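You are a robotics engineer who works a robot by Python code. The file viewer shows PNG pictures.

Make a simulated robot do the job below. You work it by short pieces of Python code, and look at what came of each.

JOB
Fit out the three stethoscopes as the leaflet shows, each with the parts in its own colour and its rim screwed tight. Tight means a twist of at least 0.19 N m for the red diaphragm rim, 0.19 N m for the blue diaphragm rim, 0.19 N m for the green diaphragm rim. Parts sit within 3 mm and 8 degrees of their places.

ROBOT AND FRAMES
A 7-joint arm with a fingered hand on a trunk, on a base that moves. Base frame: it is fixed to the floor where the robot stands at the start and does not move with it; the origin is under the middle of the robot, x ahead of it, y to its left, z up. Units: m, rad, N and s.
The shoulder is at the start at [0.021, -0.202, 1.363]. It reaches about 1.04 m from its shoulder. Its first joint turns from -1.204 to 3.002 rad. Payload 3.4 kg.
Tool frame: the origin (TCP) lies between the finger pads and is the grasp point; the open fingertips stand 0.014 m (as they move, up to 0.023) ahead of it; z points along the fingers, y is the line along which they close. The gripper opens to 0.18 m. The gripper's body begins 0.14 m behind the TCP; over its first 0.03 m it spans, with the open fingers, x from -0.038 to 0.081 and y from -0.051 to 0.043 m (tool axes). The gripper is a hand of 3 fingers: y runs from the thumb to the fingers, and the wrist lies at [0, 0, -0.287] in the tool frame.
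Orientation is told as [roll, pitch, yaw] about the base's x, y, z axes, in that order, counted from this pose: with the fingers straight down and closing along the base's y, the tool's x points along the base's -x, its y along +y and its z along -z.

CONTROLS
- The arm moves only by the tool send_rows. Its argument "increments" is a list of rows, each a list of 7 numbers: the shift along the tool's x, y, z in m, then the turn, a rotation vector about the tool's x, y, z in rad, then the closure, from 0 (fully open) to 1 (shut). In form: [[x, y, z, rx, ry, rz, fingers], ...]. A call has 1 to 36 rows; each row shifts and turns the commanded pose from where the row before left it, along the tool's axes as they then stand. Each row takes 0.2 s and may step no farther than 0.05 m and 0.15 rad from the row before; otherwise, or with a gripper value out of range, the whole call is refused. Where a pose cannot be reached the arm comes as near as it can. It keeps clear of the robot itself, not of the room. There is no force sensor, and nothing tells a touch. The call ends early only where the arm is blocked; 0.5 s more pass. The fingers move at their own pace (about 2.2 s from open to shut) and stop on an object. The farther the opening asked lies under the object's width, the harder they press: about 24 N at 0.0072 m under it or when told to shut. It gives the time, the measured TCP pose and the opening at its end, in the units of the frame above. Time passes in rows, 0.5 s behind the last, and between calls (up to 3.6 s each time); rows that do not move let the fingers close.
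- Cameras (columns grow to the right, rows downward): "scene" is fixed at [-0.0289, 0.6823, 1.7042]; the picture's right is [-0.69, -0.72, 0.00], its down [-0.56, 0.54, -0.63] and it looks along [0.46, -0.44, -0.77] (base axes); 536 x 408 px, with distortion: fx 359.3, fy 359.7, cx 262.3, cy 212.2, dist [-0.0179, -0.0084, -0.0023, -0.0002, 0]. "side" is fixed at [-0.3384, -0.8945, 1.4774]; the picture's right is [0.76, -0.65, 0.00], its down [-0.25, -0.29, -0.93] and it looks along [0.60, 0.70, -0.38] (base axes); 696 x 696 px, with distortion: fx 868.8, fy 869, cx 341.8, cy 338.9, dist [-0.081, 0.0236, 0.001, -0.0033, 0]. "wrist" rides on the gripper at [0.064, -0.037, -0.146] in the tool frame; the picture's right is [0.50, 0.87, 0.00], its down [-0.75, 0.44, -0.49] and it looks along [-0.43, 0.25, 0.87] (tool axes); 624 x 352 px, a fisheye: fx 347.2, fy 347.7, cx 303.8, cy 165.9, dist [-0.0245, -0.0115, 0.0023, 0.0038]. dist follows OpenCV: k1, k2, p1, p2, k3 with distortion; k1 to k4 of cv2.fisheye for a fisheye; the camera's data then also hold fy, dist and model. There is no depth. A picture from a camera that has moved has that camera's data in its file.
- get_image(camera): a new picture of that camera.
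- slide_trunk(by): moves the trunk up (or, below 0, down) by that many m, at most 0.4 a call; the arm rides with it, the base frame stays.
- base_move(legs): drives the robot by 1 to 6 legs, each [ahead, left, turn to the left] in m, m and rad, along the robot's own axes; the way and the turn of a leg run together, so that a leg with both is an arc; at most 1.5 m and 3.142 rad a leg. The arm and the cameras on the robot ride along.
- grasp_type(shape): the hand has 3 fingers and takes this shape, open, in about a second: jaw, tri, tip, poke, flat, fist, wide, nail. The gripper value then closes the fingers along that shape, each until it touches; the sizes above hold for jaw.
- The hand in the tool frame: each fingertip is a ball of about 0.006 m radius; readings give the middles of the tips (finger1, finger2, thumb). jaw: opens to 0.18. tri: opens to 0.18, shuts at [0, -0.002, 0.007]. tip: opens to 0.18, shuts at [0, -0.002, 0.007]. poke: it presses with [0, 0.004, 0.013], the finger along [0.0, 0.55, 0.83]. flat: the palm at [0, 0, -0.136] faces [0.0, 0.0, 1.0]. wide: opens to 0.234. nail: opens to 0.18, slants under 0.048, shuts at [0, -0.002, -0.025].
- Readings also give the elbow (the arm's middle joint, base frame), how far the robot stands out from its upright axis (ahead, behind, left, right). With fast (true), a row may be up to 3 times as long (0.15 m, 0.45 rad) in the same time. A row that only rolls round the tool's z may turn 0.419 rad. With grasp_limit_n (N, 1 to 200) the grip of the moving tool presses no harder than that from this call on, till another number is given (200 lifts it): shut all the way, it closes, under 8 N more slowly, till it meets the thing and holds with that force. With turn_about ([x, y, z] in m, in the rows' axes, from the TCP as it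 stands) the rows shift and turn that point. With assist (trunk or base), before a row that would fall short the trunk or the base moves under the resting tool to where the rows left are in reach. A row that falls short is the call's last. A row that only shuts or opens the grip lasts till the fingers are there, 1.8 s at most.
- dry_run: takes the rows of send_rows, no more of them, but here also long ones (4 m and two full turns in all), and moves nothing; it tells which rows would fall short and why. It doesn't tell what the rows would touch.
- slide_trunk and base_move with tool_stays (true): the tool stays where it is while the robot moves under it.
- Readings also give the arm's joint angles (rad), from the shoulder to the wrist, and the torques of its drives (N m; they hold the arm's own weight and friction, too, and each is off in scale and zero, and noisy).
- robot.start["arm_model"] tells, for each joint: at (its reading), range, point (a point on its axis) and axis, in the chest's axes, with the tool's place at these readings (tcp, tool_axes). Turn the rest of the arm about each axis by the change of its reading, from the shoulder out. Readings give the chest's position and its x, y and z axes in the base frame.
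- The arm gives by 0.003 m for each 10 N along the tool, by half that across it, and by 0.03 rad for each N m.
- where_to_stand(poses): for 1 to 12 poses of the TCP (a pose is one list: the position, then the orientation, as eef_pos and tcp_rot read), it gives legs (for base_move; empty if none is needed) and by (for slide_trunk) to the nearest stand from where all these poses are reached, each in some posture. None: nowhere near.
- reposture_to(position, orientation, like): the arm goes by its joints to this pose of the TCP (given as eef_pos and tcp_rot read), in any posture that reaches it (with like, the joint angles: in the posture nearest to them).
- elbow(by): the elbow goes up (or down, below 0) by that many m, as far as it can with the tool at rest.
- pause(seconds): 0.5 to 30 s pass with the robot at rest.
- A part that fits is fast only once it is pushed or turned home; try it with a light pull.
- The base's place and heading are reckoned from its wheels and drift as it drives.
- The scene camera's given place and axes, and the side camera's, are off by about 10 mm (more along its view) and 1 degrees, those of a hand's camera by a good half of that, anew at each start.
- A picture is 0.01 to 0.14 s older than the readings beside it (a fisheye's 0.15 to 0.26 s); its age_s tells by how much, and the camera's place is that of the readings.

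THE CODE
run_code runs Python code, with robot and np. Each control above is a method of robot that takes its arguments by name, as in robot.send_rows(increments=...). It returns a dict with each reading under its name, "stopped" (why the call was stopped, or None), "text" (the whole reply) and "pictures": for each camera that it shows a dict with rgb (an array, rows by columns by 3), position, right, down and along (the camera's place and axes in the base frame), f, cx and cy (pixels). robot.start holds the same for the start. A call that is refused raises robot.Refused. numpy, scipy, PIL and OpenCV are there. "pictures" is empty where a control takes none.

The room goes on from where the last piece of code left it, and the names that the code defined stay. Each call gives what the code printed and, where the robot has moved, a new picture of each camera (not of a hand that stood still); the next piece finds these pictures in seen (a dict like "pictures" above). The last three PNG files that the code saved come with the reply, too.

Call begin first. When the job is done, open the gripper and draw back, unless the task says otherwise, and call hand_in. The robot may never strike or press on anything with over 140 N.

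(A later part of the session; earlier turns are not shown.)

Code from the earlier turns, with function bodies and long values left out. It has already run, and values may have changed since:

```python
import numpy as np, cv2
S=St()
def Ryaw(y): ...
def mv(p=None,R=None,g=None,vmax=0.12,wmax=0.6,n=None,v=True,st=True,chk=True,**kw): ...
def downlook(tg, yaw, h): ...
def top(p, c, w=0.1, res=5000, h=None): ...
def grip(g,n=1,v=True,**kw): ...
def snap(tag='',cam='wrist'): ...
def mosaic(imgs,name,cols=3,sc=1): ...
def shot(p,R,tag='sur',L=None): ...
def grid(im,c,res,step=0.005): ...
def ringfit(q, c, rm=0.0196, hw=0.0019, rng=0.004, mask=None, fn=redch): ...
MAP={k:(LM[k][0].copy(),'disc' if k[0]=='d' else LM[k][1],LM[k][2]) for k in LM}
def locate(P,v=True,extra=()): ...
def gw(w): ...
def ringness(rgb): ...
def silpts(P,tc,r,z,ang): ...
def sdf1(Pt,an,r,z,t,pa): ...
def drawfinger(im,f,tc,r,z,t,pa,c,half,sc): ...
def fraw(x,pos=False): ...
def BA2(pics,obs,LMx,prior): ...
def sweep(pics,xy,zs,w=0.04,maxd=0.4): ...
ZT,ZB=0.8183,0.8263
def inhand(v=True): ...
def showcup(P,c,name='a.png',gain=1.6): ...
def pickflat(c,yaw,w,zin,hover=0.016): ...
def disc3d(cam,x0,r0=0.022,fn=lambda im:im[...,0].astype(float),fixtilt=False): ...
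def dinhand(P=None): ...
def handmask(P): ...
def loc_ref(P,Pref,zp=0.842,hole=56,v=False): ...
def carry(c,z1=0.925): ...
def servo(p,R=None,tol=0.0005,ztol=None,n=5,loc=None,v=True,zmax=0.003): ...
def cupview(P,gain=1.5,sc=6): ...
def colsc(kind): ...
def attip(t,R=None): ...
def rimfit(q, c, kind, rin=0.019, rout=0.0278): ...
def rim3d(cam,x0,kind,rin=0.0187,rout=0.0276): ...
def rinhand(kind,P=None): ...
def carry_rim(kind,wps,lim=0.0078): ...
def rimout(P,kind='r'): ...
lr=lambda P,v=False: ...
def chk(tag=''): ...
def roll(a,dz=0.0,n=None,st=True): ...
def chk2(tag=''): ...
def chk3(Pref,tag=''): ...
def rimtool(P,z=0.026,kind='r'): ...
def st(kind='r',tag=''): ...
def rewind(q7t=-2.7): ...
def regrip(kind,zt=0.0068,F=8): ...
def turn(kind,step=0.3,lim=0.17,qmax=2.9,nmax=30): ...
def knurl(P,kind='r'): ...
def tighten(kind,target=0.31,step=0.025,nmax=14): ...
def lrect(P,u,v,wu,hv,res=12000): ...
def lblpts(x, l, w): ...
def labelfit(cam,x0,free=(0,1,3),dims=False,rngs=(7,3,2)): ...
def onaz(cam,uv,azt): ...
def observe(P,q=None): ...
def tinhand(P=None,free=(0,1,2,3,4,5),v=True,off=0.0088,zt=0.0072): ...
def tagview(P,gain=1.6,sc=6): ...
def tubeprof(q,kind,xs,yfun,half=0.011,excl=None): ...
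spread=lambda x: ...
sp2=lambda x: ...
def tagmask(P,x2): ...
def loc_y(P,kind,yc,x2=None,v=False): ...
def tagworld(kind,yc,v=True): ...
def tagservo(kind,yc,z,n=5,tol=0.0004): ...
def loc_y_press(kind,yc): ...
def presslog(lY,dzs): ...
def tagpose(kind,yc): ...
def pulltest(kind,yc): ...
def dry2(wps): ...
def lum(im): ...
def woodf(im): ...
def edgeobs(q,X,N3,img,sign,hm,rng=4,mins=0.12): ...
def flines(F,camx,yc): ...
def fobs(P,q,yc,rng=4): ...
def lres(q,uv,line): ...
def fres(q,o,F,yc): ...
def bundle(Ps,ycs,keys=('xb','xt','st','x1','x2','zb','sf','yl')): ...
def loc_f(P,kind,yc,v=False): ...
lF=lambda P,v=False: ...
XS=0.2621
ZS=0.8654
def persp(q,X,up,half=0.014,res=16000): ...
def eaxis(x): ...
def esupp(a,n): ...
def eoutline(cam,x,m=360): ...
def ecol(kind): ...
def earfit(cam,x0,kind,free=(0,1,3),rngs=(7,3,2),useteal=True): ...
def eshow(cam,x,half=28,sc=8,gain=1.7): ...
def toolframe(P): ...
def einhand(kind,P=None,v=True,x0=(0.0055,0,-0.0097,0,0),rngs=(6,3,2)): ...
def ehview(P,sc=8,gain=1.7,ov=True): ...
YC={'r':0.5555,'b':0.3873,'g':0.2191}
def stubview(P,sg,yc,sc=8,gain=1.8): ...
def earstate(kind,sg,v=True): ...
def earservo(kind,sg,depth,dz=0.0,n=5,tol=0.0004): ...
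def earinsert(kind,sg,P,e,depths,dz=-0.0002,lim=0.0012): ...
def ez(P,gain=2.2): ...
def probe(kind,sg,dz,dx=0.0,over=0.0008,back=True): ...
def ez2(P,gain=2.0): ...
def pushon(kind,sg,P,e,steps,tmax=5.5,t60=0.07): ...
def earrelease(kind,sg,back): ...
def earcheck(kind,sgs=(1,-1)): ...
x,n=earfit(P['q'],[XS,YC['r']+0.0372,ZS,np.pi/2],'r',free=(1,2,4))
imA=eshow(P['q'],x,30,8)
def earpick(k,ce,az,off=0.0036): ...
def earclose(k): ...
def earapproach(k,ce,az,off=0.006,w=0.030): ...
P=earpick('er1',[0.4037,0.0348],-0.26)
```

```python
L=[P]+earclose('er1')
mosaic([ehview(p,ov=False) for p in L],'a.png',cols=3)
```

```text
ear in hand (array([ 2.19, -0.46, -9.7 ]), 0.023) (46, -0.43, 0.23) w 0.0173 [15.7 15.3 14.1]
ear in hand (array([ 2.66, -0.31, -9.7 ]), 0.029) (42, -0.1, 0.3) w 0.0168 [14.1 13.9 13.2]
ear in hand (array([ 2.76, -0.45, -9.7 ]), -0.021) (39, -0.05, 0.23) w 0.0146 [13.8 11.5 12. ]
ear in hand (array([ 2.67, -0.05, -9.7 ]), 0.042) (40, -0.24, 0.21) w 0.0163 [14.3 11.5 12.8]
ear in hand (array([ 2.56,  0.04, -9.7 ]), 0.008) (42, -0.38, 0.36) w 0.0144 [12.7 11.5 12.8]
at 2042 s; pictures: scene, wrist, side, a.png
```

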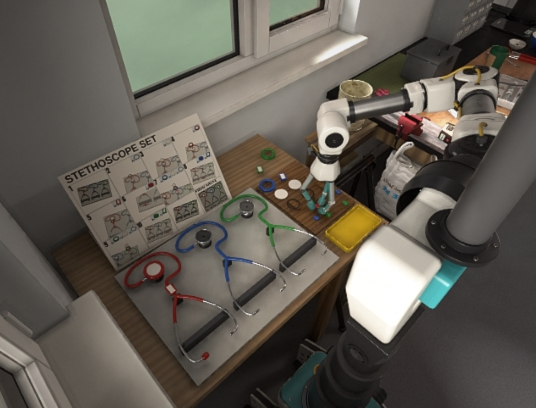

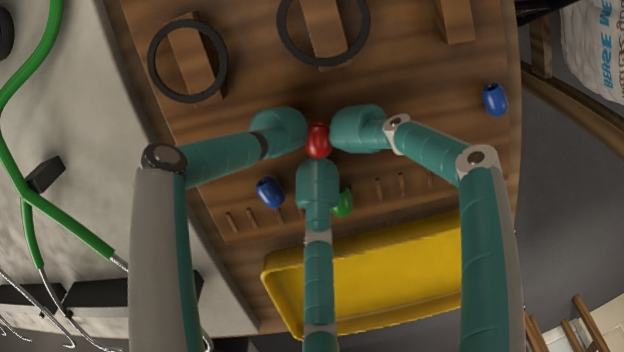

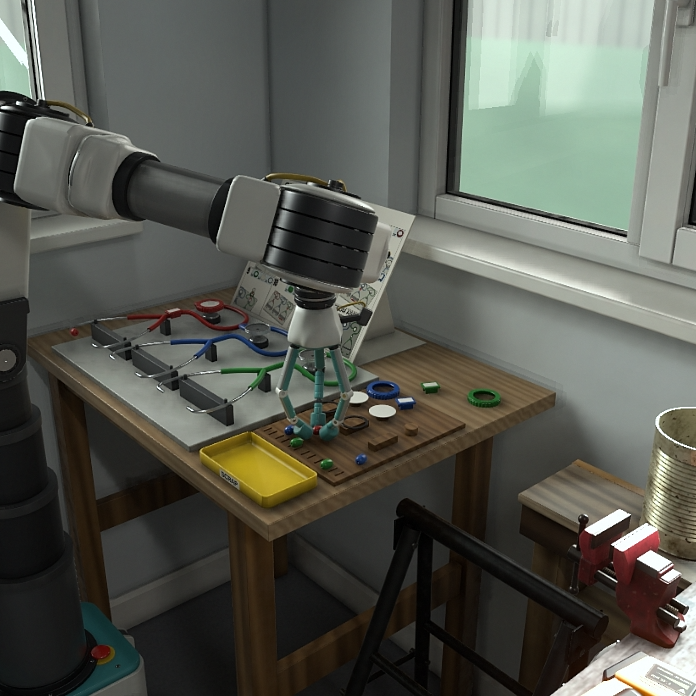

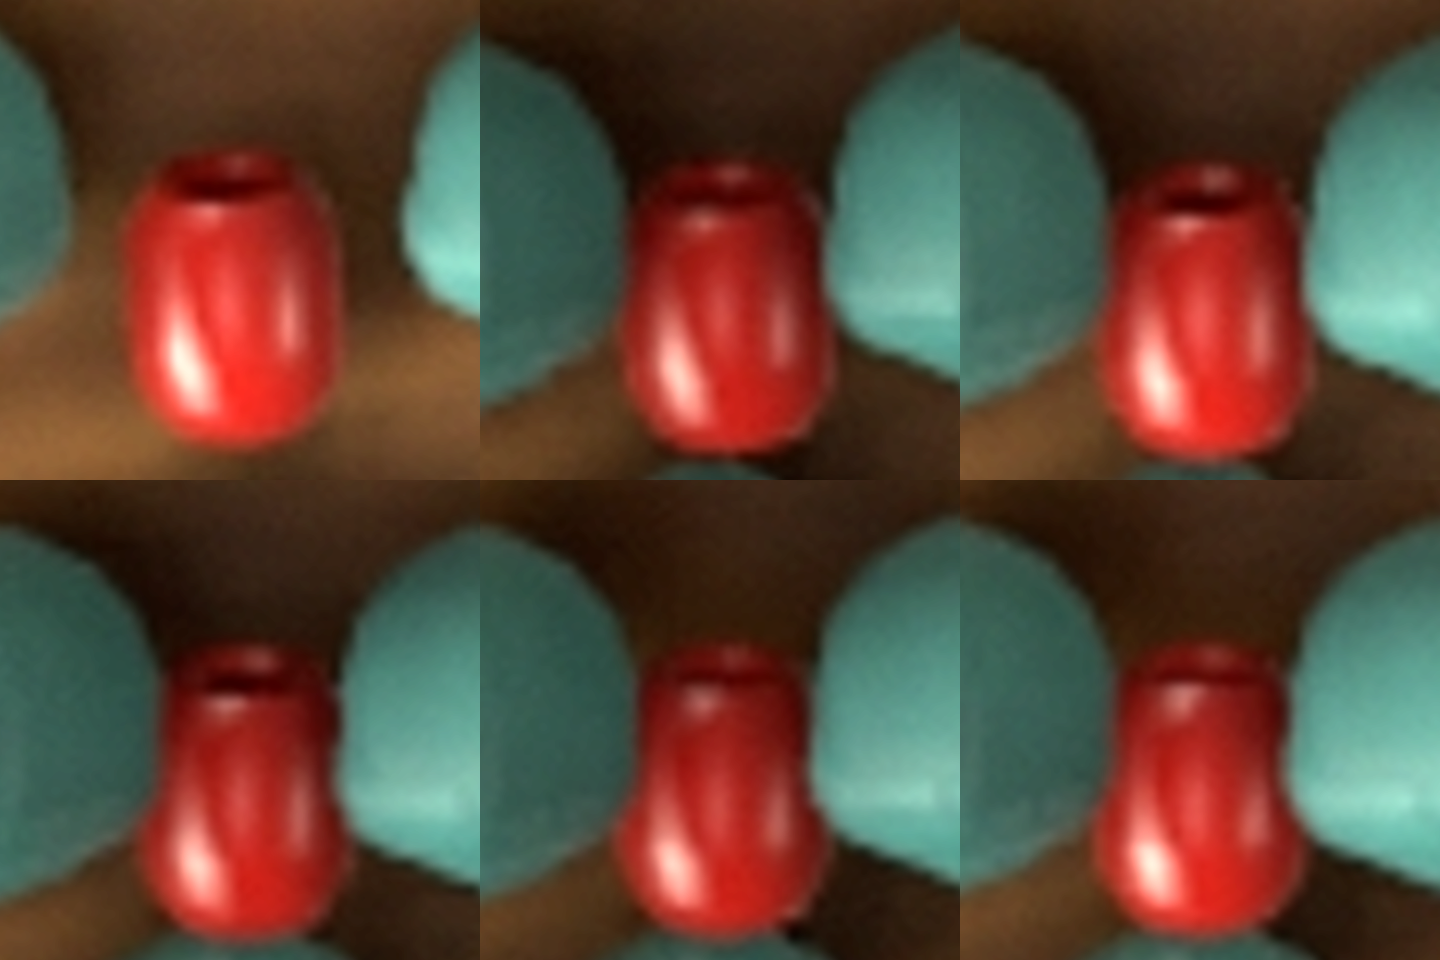

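```python
def einhand(kind,P=None,v=True,x0=(0.0027,0,-0.0097,0,0),rngs=(6,3,2)):
    P=P or snap();cam,M=toolframe(P);x,n=earfit(cam,x0,kind,rngs=rngs);P['ex']=x;P['ecam']=cam
    if v: print('ear in hand',None if x is None else (np.round(x[:3]*1000,2),round(x[3],3)),n,'w',P['last']['gripper_width'],np.round(np.hypot(*np.array(P['last']['fingertips'])[:,:2].T)*1000,1))
    return P,x
def earstate(kind,sg,v=True):
    yc=YC[kind];P,x=einhand(kind,v=False);pt,Rt=loc_f(P,kind,yc);M=toolframe(P)[1]
    if x is None: print('no fit');return P,None
    xx=x.copy();xx[3]*=0.4;cw=pt+Rt@M.T@x[:3];a=Rt@M.T@eaxis(xx);b=cw+0.009*a
    e=np.array([b[0]-XS,sg*(b[1]-yc)-0.0363,b[2]-ZS]);P['e']=e
    if v: print(' tcp',np.round(pt,4),'hand',np.round(x[:2]*1000,1),round(x[3],3),'| bore dx,depth,dz',np.round(e*1000,2),'w',S.r['gripper_width'],'tq',S.r['joint torques'])
    return P,e
def earservo(kind,sg,depth,dz=0.0,n=5,tol=0.00045):
    for i in range(n+1):
        P,e=earstate(kind,sg);m=np.array([-e[0],sg*(depth-e[1]),dz-e[2]])
        if (abs(m[0])<tol and abs(m[2])<tol and abs(m[1])<0.0012) or i==n: break
        assert np.abs(m).max()<0.02
        mv(S.p+m*(0.9 if np.abs(m).max()>0.002 else 0.7)+[0,0.0005*(-1)**i,0],vmax=0.02,v=False)
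    return P,e
def earcarry(kind,sg):
    yc=YC[kind];yaw=4.189 if sg>0 else 1.047;yh=yc+sg*(0.0363-0.0117-0.006);LL=[]
    mv([S.p[0],S.p[1],0.908],vmax=0.05,v=False);LL.append(einhand(kind)[0])
    mv([0.33,yh,0.908],Ryaw(yaw),vmax=0.1,v=False);LL.append(einhand(kind)[0])
    mv([XS,yh,0.90],vmax=0.06,v=False);mv([XS,yh,0.893],vmax=0.03,v=False)
    P,e=earservo(kind,sg,-0.004,0.0001);LL.append(P);return LL,P,e
L,P,e=earcarry('r',-1)
mosaic([ehview(p,sc=9,ov=False) for p in L]+[stubview(P,-1,YC['r'],6)],'a.png',cols=2)
```

```text
ear in hand (array([ 2.68,  0.17, -9.7 ]), 0.05) (38, -0.61, 0.19) w 0.0136 [12.7 11.5 13.5]
ear in hand (array([ 2.33, -0.64, -9.7 ]), 0.105) (27, -0.46, 0.19) w 0.0144 [12.7 10.8 12.4]
 tcp [0.2626 0.5354 0.8876] hand [ 3.  -0.4] 0.068 | bore dx,depth,dz [ 0.51 -4.27 12.48] w 0.0141 tq [17.18, -4.91, 9.57, 2.61, 0.68, 0.14, 0.02]
 tcp [0.2612 0.5355 0.8763] hand [ 2.7 -0.1] 0.051 | bore dx,depth,dz [-0.75 -4.58  1.18] w 0.015 tq [17.3, -4.98, 9.55, 3.02, 0.62, 0.13, 0.0]
 tcp [0.2622 0.535  0.8757] hand [ 2.8 -0.2] 0.094 | bore dx,depth,dz [ 0.23 -4.04  0.57] w 0.0148 tq [17.2, -4.95, 9.57, 3.0, 0.69, 0.09, 0.05]
 tcp [0.262  0.5353 0.8745] hand [ 2.9 -0.2] 0.057 | bore dx,depth,dz [ 0.01 -4.21 -0.64] w 0.0148 tq [17.54, -5.26, 9.63, 3.11, 0.69, 0.06, 0.04]
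 tcp [0.2619 0.5348 0.8755] hand [ 2.9 -0.1] 0.056 | bore dx,depth,dz [ 0.01 -3.72  0.39] w 0.0147 tq [17.25, -4.8, 9.8, 2.77, 0.69, 0.13, 0.01]
at 2076 s; pictures: scene, wrist, side, a.png
```

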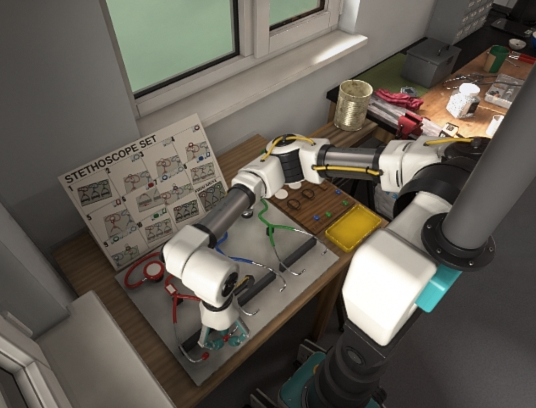

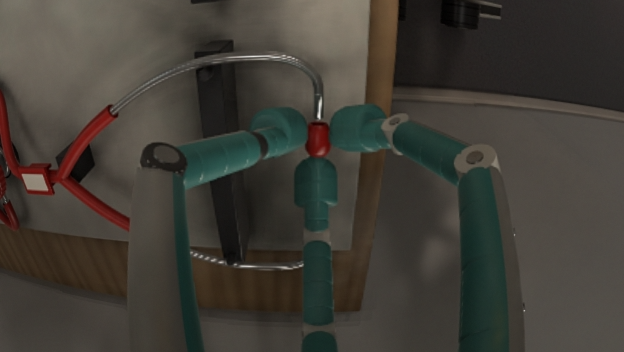

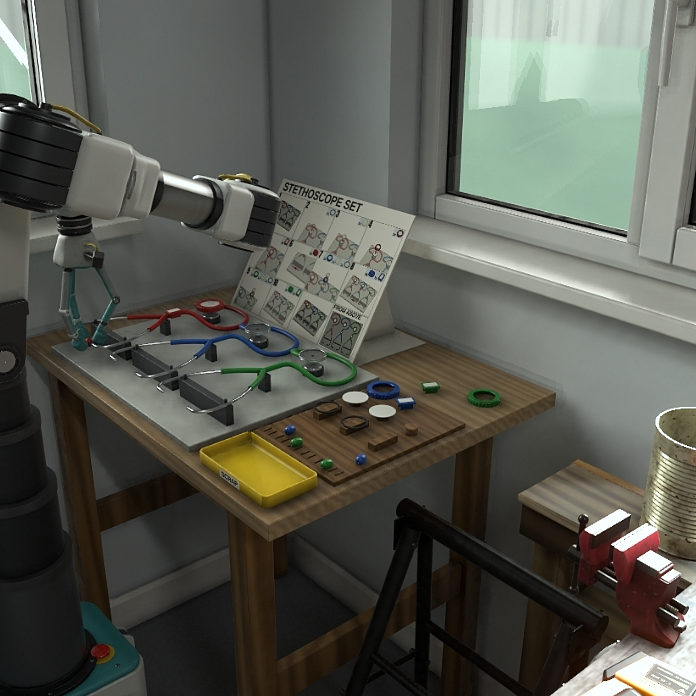

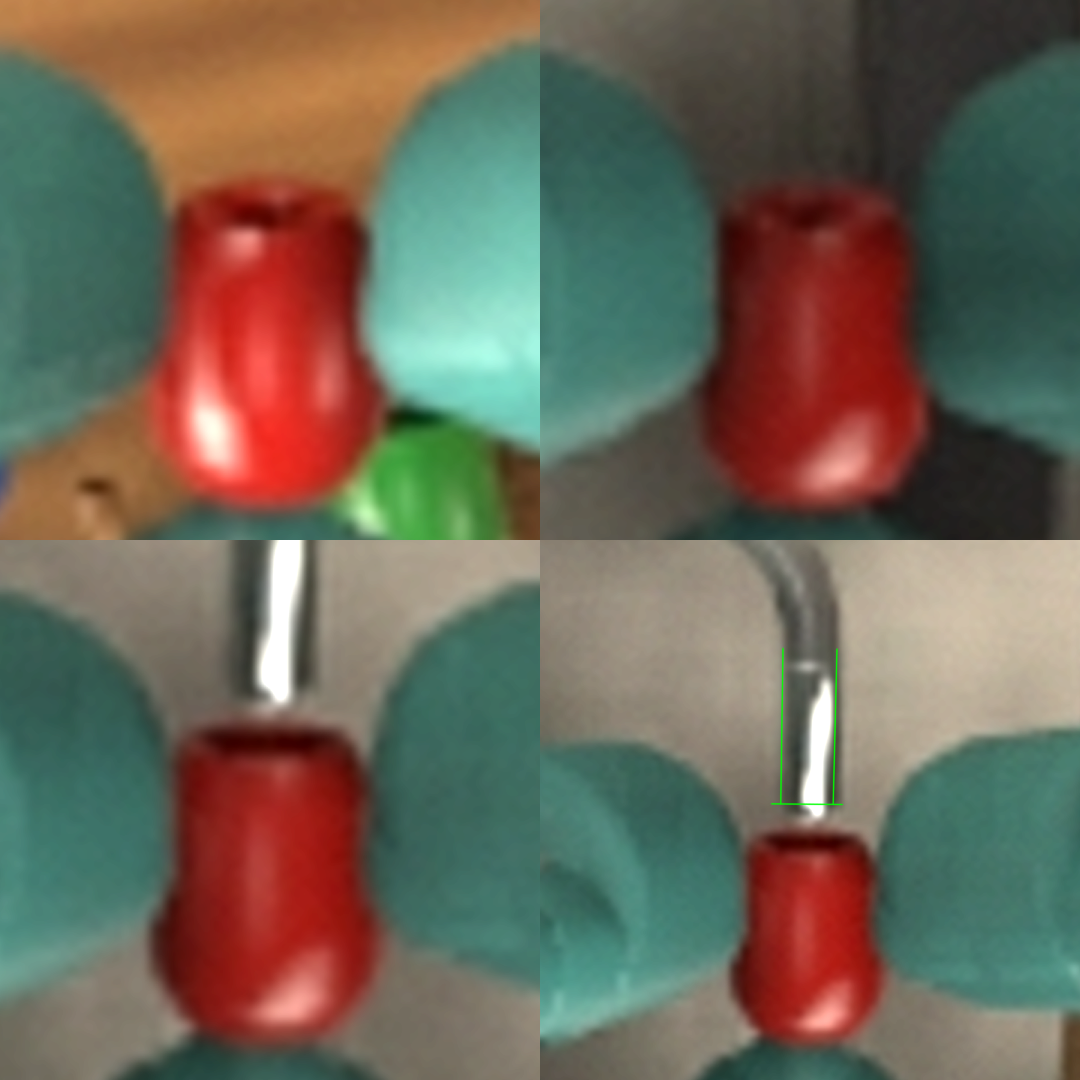

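```python
def earstart(kind,sg,P,e,steps=(0.0028,0.0018,0.0018,0.0015),dz=0.0004):
    LL=[]
    for dy in steps:
        mv(S.p+[-0.5*e[0],sg*dy,np.clip((dz-e[2])*0.5,-0.0004,0.0004)],n=3,v=False);P,e=earstate(kind,sg);LL.append(P)
        if e is None or P['ex'][0]<0.0008: print('stop');break
    return LL,P,e
L,P,e=earstart('r',-1,P,e)
mosaic([ez2(p) for p in L],'a.png',cols=4)
```

```text
tcp [0.2618 0.5323 0.8758] hand [ 3.1 -0.1] 0.088 | bore dx,depth,dz [-0.05 -0.99  0.7 ] w 0.0146 tq [16.99, -4.44, 9.39, 2.77, 0.7, 0.1, 0.03]
 tcp [0.262  0.531  0.8753] hand [ 3.1 -0.4] 0.111 | bore dx,depth,dz [-0.02  0.32  0.18] w 0.0151 tq [16.91, -4.4, 8.53, 2.8, 0.85, 0.47, 0.02]
 tcp [0.2624 0.5298 0.8753] hand [ 2.8 -0.5] 0.104 | bore dx,depth,dz [0.25 1.15 0.15] w 0.0146 tq [17.19, -3.58, 8.41, 2.31, 0.68, 0.77, 0.07]
 tcp [0.2624 0.528  0.876 ] hand [ 2.4 -0.6] 0.097 | bore dx,depth,dz [0.18 2.64 0.86] w 0.0146 tq [17.39, -3.66, 8.75, 2.73, 0.77, 0.96, 0.01]
at 2088 s; pictures: scene, wrist, side, a.png
```

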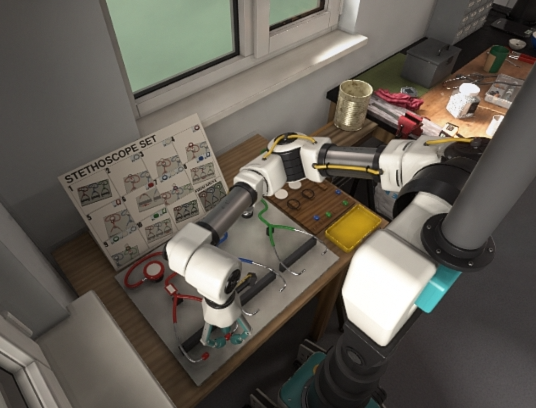

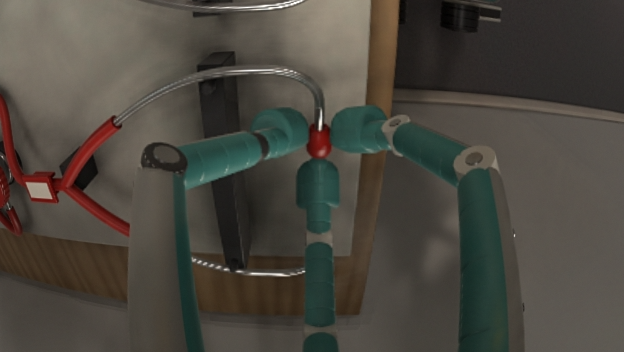

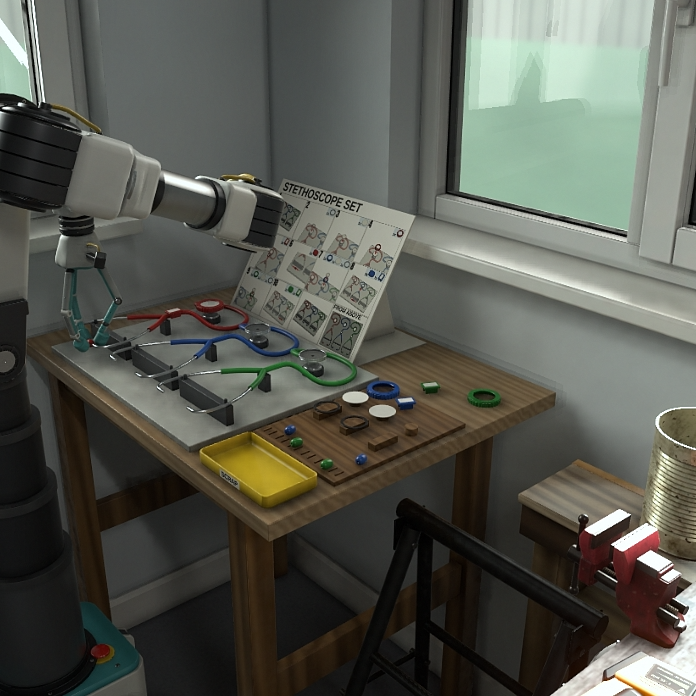

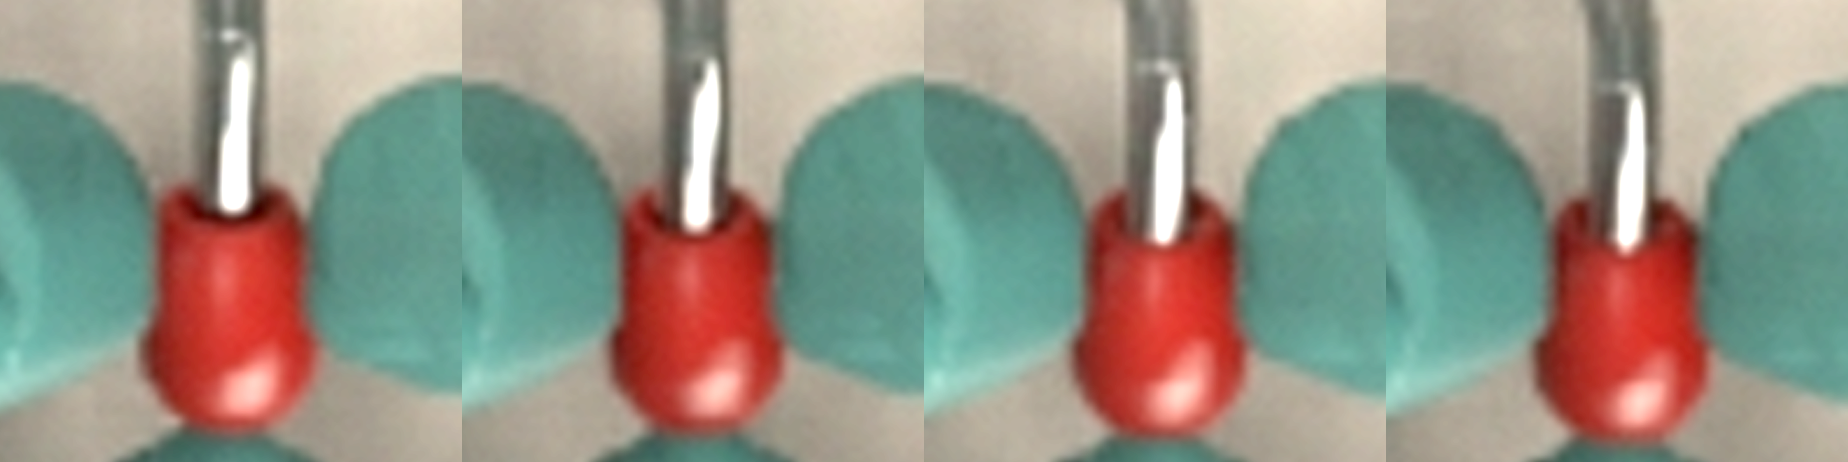

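```python
def pushon(kind,sg,P,e,steps,dz=0.0003,tmax=4.4,t60=0.08):
    LL=[]
    for dy in steps:
        mv(S.p+[np.clip(-0.4*e[0],-0.0003,0.0003),sg*dy,np.clip((dz-e[2])*0.5,-0.0004,0.0004)],n=4,v=False);x_=P['ex']
        P=snap();pt,Rt=loc_f(P,kind,YC[kind]);M=toolframe(P)[1];P,x=einhand(kind,P,False,x0=np.r_[x_[:3],0,0]);LL.append(P)
        if x is None: print('no fit');break
        cw=pt+Rt@M.T@x[:3];e=np.array([cw[0]-XS,sg*(cw[1]-YC[kind])+0.009-0.0363,cw[2]-ZS]);P['e']=e;F=np.hypot(S.r['joint torques'][5]-t60,S.r['joint torques'][4]-0.67)
        print(' cmd y %.4f'%S.p[1],'tcp',np.round(pt,4),'hand',np.round(x[:2]*1000,1),'dx,depth,dz',np.round(e*1000,1),'F %.1f'%(F/0.297),'tq',S.r['joint torques'])
        if x[0]<-0.0025 or F>tmax: break
    return LL,P,e
grip(S.g,1,v=False,grasp_limit_n=22)
L,P,e=pushon('r',-1,P,e,[0.003,0.003,0.003,0.002,0.002,0.002,0.002,0.002],dz=0.0006)
mosaic([ez2(p) for p in L],'a.png',cols=4)
```

```text
cmd y 0.5252 tcp [0.2622 0.5264 0.8767] hand [ 3.3 -0.2] dx,depth,dz [-0.2  5.1  1.6] F 5.1 tq [16.65, -2.49, 7.21, 2.65, 0.87, 1.59, 0.01]
 cmd y 0.5222 tcp [0.2619 0.526  0.8765] hand [ 2.5 -0.2] dx,depth,dz [-0.3  4.7  1.4] F 8.2 tq [15.52, -1.73, 5.15, 2.89, 1.53, 2.37, 0.03]
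 cmd y 0.5192 tcp [0.2619 0.5212 0.8772] hand [ 2.7 -0.1] dx,depth,dz [-0.3  9.7  2.1] F 6.8 tq [15.21, -1.31, 4.77, 2.29, 1.21, 2.04, 0.02]
no fit
at 2113 s; pictures: scene, wrist, side, a.png
```

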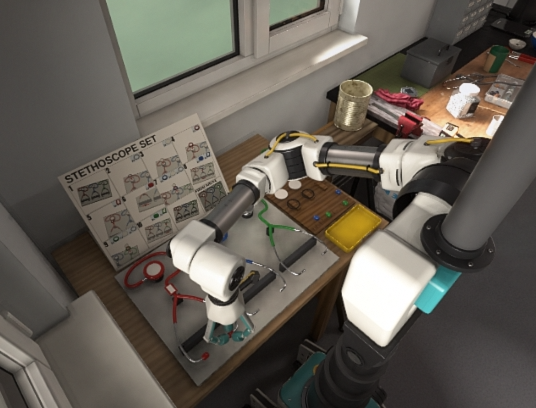

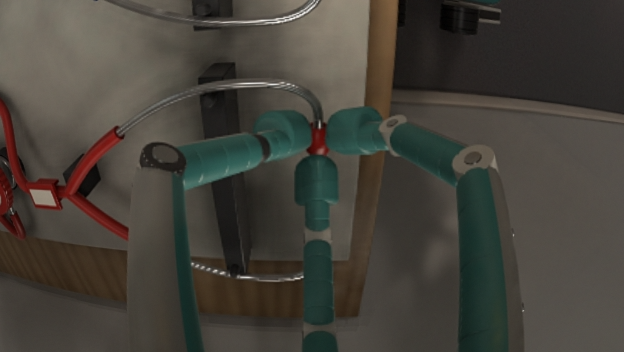

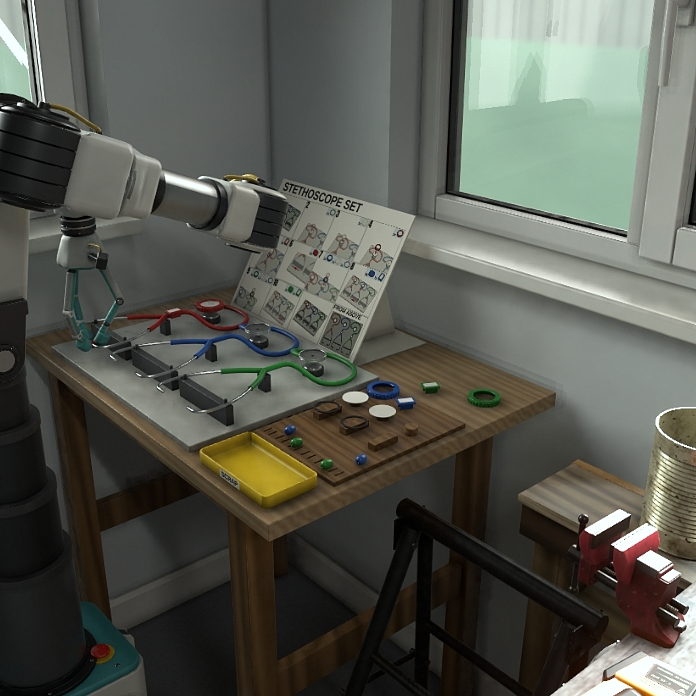

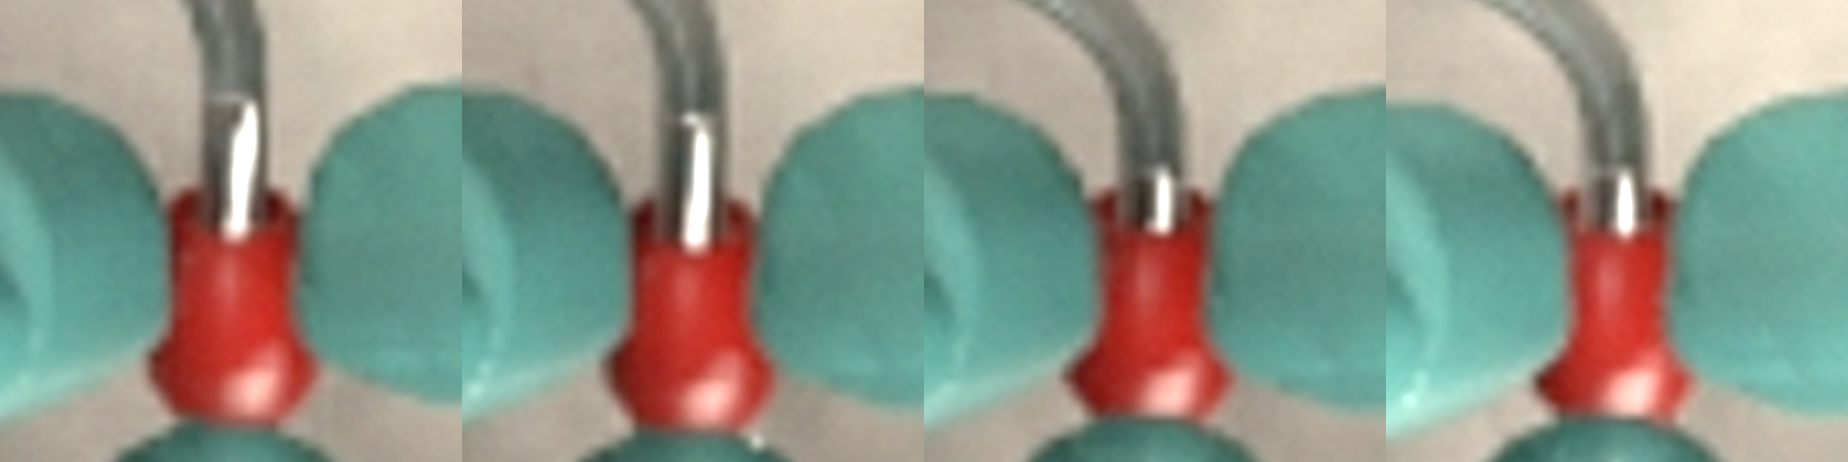

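```python
print(S.r['text'],S.p)
P=earrelease('r',-1,0.006)
PA=P
mv([0.29,0.5555,0.895],Ryaw(2.618),v=False);grip(gw(0.11),2,v=False);PB=snap();loc_f(PB,'r',YC['r']);ims=[]
for sg in (1,-1):
    x,n=earfit(PB['q'],[XS,YC['r']+sg*0.0372,ZS,sg*np.pi/2],'r',free=(1,2,4));print(sg,np.round(x,4),n);ims.append(eshow(PB['q'],x,30,8))
mosaic(ims,'b.png',cols=2)
```

```text
t: 2112.5
eef_pos: [0.2635, 0.5207, 0.8783]
tcp_rot: [0.001, -0.002, 1.054]
gripper_width: 0.016
shape: jaw
fingertips: [[0.0094, 0.006, 0.0056], [-0.0084, 0.0039, 0.0042], [0.0006, -0.011, 0.0057]]
joint angles: [1.21, -0.072, -1.593, 1.794, -1.941, 1.653, 2.377]
joint torques: [15.74, -0.42, 4.75, 2.15, 0.96, 2.39, 0.01]
elbow: [0.395, 0.1872, 1.1482]
trunk travel left (down, up): [-0.396, 0.146]
robot x, y, heading: [0.0181, 0.3283, 0.004]
stands out: [0.459, 0.283, 0.268, 0.267]
chest position: [0.0228, 0.3277, 1.2894]
chest axes: [[0.9998, 0.0071, -0.0186], [-0.0071, 1.0, -0.0008], [0.0186, 0.001, 0.9998]] [0.2622 0.5172 0.88  ]
tq [16.1, -2.9, 6.54, 1.86, 0.22, 0.65, 0.04]
g 0.8444444444444444 w 0.0304 [[0.0183, 0.0096, 0.0073], [-0.0184, 0.0101, 0.0073], [0.0, -0.02, 0.007]]
-1 dx -0.2  y from centre 36.6 mm, yaw err 0.045 (58, -0.79, 0.09)
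1 [ 0.2621  0.5934  0.866   1.5708 -0.0574] (64, -0.68, 0.07)
-1 [ 0.2621  0.5179  0.8662 -1.5708  0.0091] (64, -0.73, 0.06)
at 2141 s; pictures: scene, wrist, side, a.png, b.png
```

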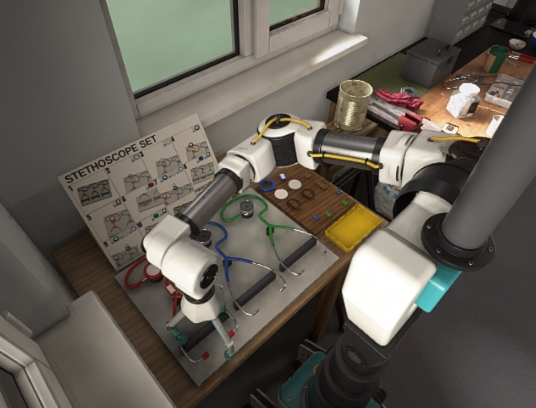

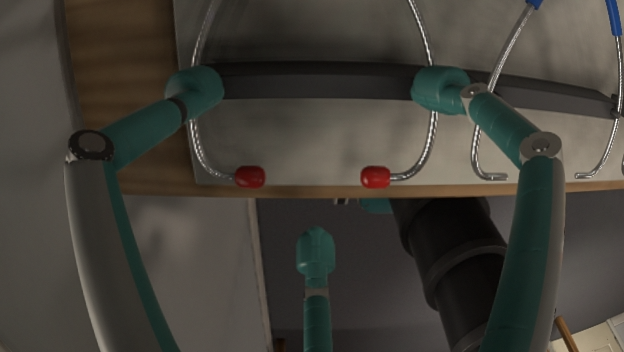

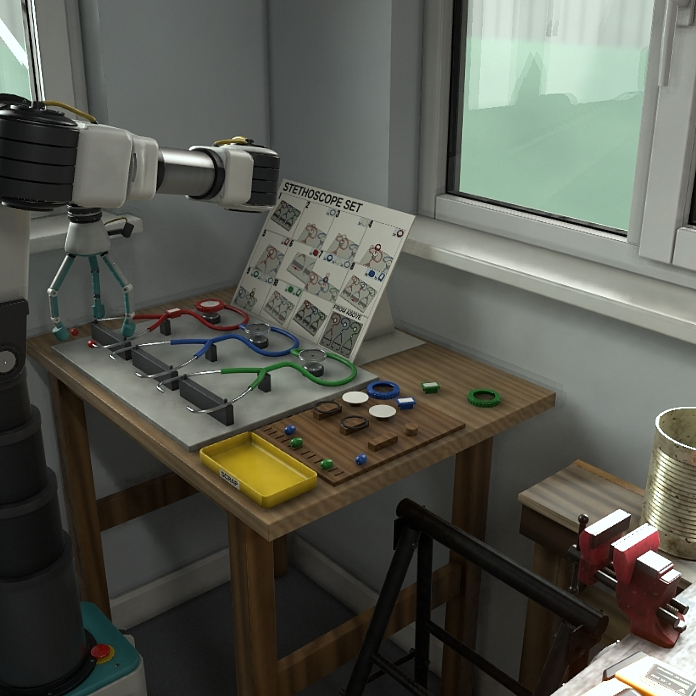

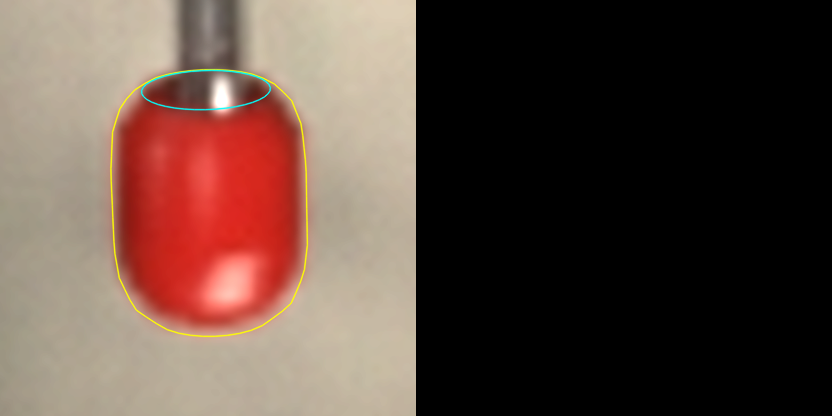

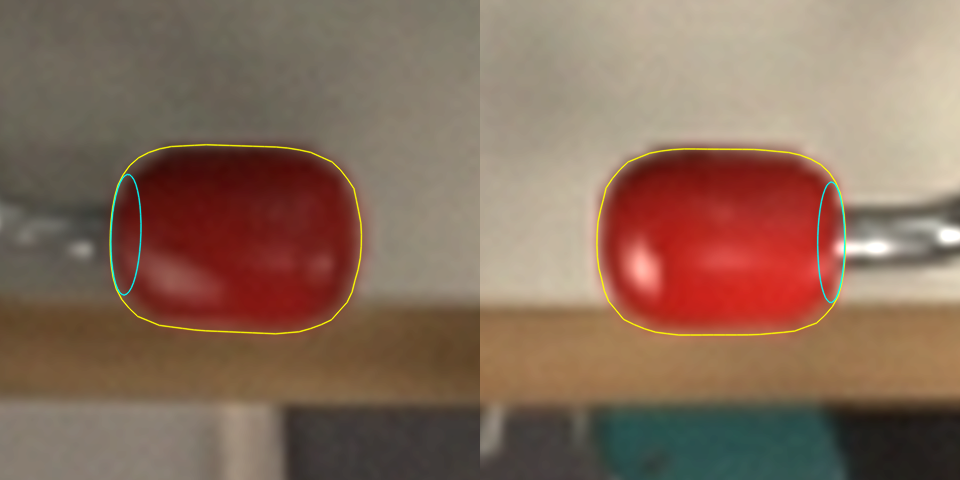

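```python
def earhome(kind,sg,zt=0.8743,Fmax=14):
    yc=YC[kind];yaw=4.189 if sg>0 else 1.047;lf=lambda P,v=False:loc_f(P,kind,yc,v);y0=yc+sg*0.0155
    if S.p[2]<0.9: mv([S.p[0],S.p[1],0.905],vmax=0.05,v=False)
    grip(1.0,3,v=False,grasp_limit_n=22);mv([XS,y0,0.905],Ryaw(yaw),v=False);mv([XS,y0,zt+0.007],vmax=0.04,v=False)
    P=servo([XS,y0,zt],None,tol=0.0006,ztol=0.0006,n=4,loc=lf,zmax=0.006);t0=np.array(S.r['joint torques']);LL=[P]
    for k in range(9):
        pt=P['tcp'][0];mv(S.p+[0,sg*0.002,np.clip((zt-pt[2])*0.6,-0.0006,0.0006)],n=3,v=False);P=snap();pt,Rt=lf(P);LL.append(P)
        dt=np.array(S.r['joint torques'])-t0;F=np.hypot(dt[4],dt[5])/0.297;print(' cmd y %.4f'%S.p[1],'tcp',np.round(pt,4),'F %.1f'%F,S.r['fingertips'][1])
        if F>Fmax or abs(pt[2]-zt)>0.003 or sg*(pt[1]-yc)>0.028: break
    mv([S.p[0],y0,S.p[2]],vmax=0.02,v=False);mv(S.p+[0,0,0.028],vmax=0.04,v=False);grip(gw(0.06),3,v=False,grasp_limit_n=5);return LL
L=earhome('r',-1);P=earcheck('r',(-1,))
mosaic([ez2(p) for p in L],'b.png',cols=4)
```

```text
servo err mm [ 0.6   1.39 -1.45] mrad [0. 0. 0.]
  servo err mm [-0.08 -0.11 -0.2 ] mrad [0. 0. 0.]
 cmd y 0.5393 tcp [0.262  0.5382 0.8743] F 0.1 [-0.001, -0.0126, 0.0049]
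 cmd y 0.5373 tcp [0.2619 0.5358 0.8743] F 0.2 [-0.001, -0.0126, 0.0049]
 cmd y 0.5353 tcp [0.2623 0.5339 0.8743] F 0.1 [-0.001, -0.0126, 0.0049]
 cmd y 0.5333 tcp [0.2623 0.5323 0.8742] F 1.9 [-0.001, -0.0126, 0.0049]
 cmd y 0.5313 tcp [0.263  0.5317 0.8747] F 3.6 [-0.001, -0.0126, 0.0049]
 cmd y 0.5293 tcp [0.2633 0.5314 0.8747] F 7.4 [-0.001, -0.0126, 0.0049]
 cmd y 0.5273 tcp [0.2632 0.5307 0.8749] F 11.8 [-0.0012, -0.0111, 0.004]
 cmd y 0.5253 tcp [0.2635 0.5308 0.8747] F 13.0 [-0.0012, -0.0111, 0.004]
 cmd y 0.5233 tcp [0.2631 0.5304 0.8747] F 16.0 [-0.0008, -0.0107, 0.0053]
-1 dx -0.3  y from centre 36.7 mm, yaw err 0.035 (58, -0.78, 0.08)
at 2206 s; pictures: scene, wrist, side, a.png, b.png
```

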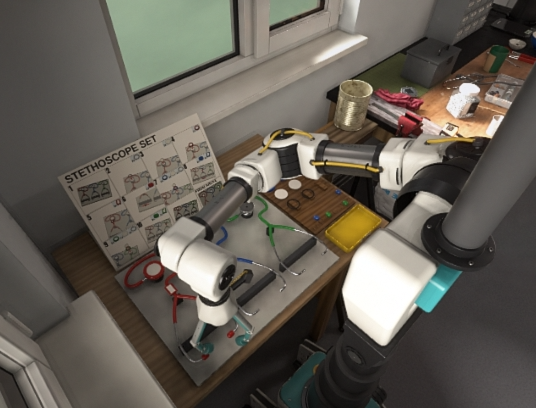

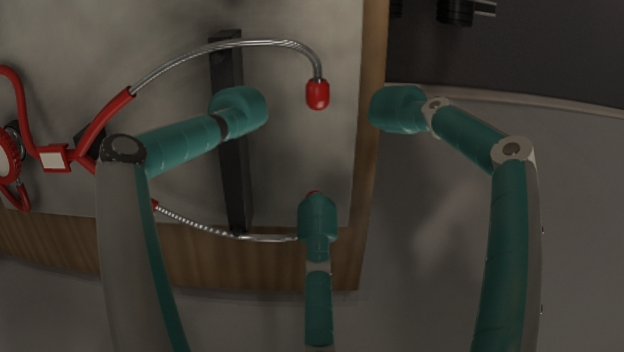

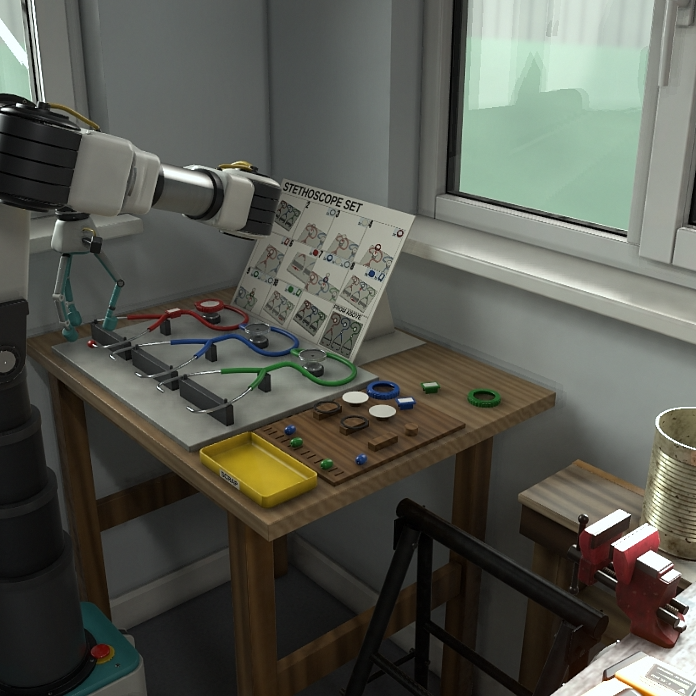

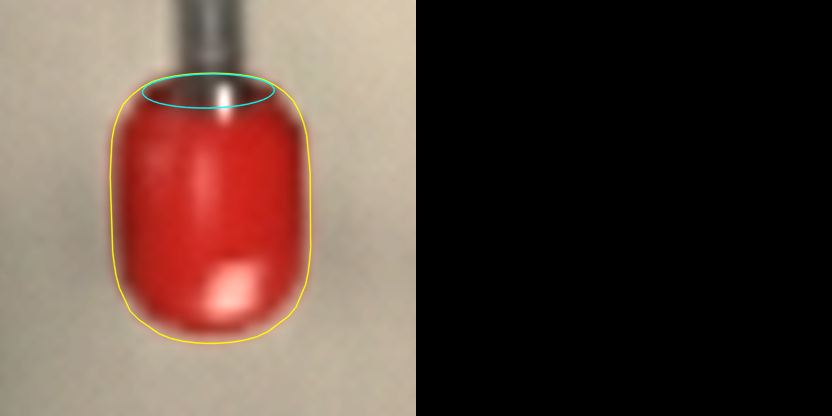

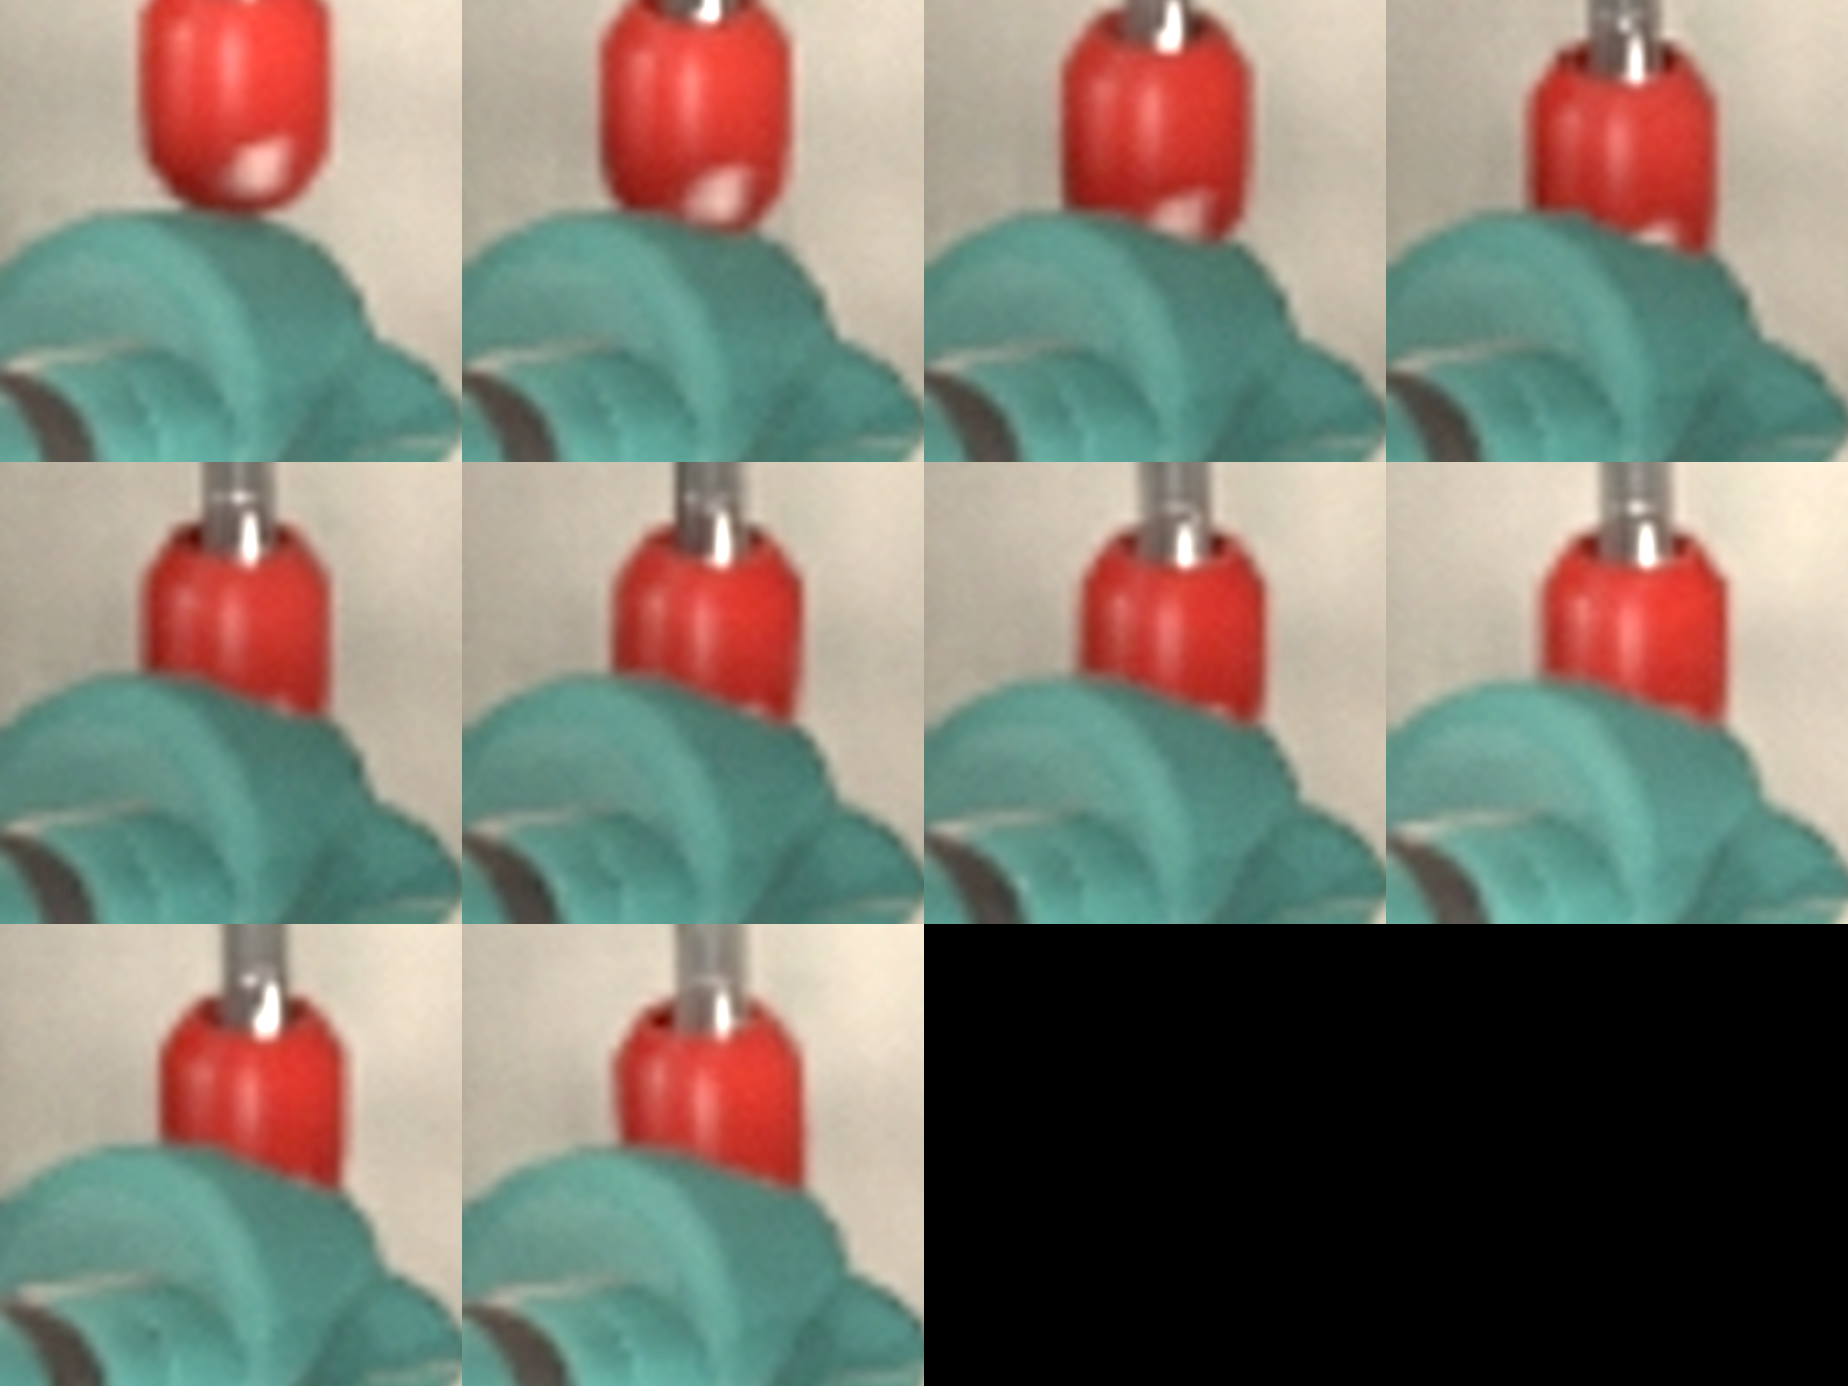

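```python
mv([0.36,0.45,0.925],Ryaw(1.05),v=False);grip(gw(0.10),2,v=False)
mv([0.45,0.10,0.925],Ryaw(0.5),v=False)
GS=[];tg=np.array([0.462,0.05,0.839])
for yaw in [1.05,0.04]:
    p,R=downlook(tg,yaw,0.04);P=shot(p,R,L=GS);locate(P)
    for c_ in ([0.4615,0.0172,0.839],[0.4625,0.0855,0.839]): print(ringfit(P['q'],c_))
mosaic([grid(top(P['q'],[0.475,0.05,0.8385],0.16,5000,0.12)*1.6,[0.475,0.05],5000,0.01) for P in GS],'a.png',cols=2)
```

```text
s2 t 2226.6 pos [0.465  0.0194 0.8737] rpy [0.004 0.003 1.057] err mm [ 3.  -0.6 -5.3] rot [-0.001  0.005  0.007] w 0.0994 q [ 1.2   1.18 -1.42  1.83 -1.77  1.42  1.18]
  loc {'d1': 0.1, 'eb1': 0.0, 'eg2': 0.2, 'k2': 0.1, 'tg': 0.1} d [-0.6 -0.2 -0.2  0.6  0.4  0.1]
(array([0.4616, 0.0167, 0.839 ]), 0.019752570323292272, 0.00014448793992243546)
(array([0.4628, 0.0856, 0.839 ]), 0.019585386593203365, 0.00018842800068144538)
s4 t 2233.3 pos [0.439  0.0322 0.8731] rpy [0.    0.    0.044] err mm [ 2.4 -1.8 -5.9] rot [-0.    -0.     0.004] w 0.0994 q [ 1.13  1.2  -1.37  1.92 -1.8   1.42  2.26]
  loc {'d2': 0.2, 'tb': 0.0, 'k2': 0.3} d [-0.8 -0.6 -0.3 -0.4 -0.4  0.1]
(array([0.4615, 0.0168, 0.839 ]), 0.019738893830139277, 0.00013878322156181747)
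(array([0.4625, 0.0858, 0.839 ]), 0.019714888826654363, 0.00018571222271012225)
at 2233 s; pictures: scene, wrist, side, a.png
```

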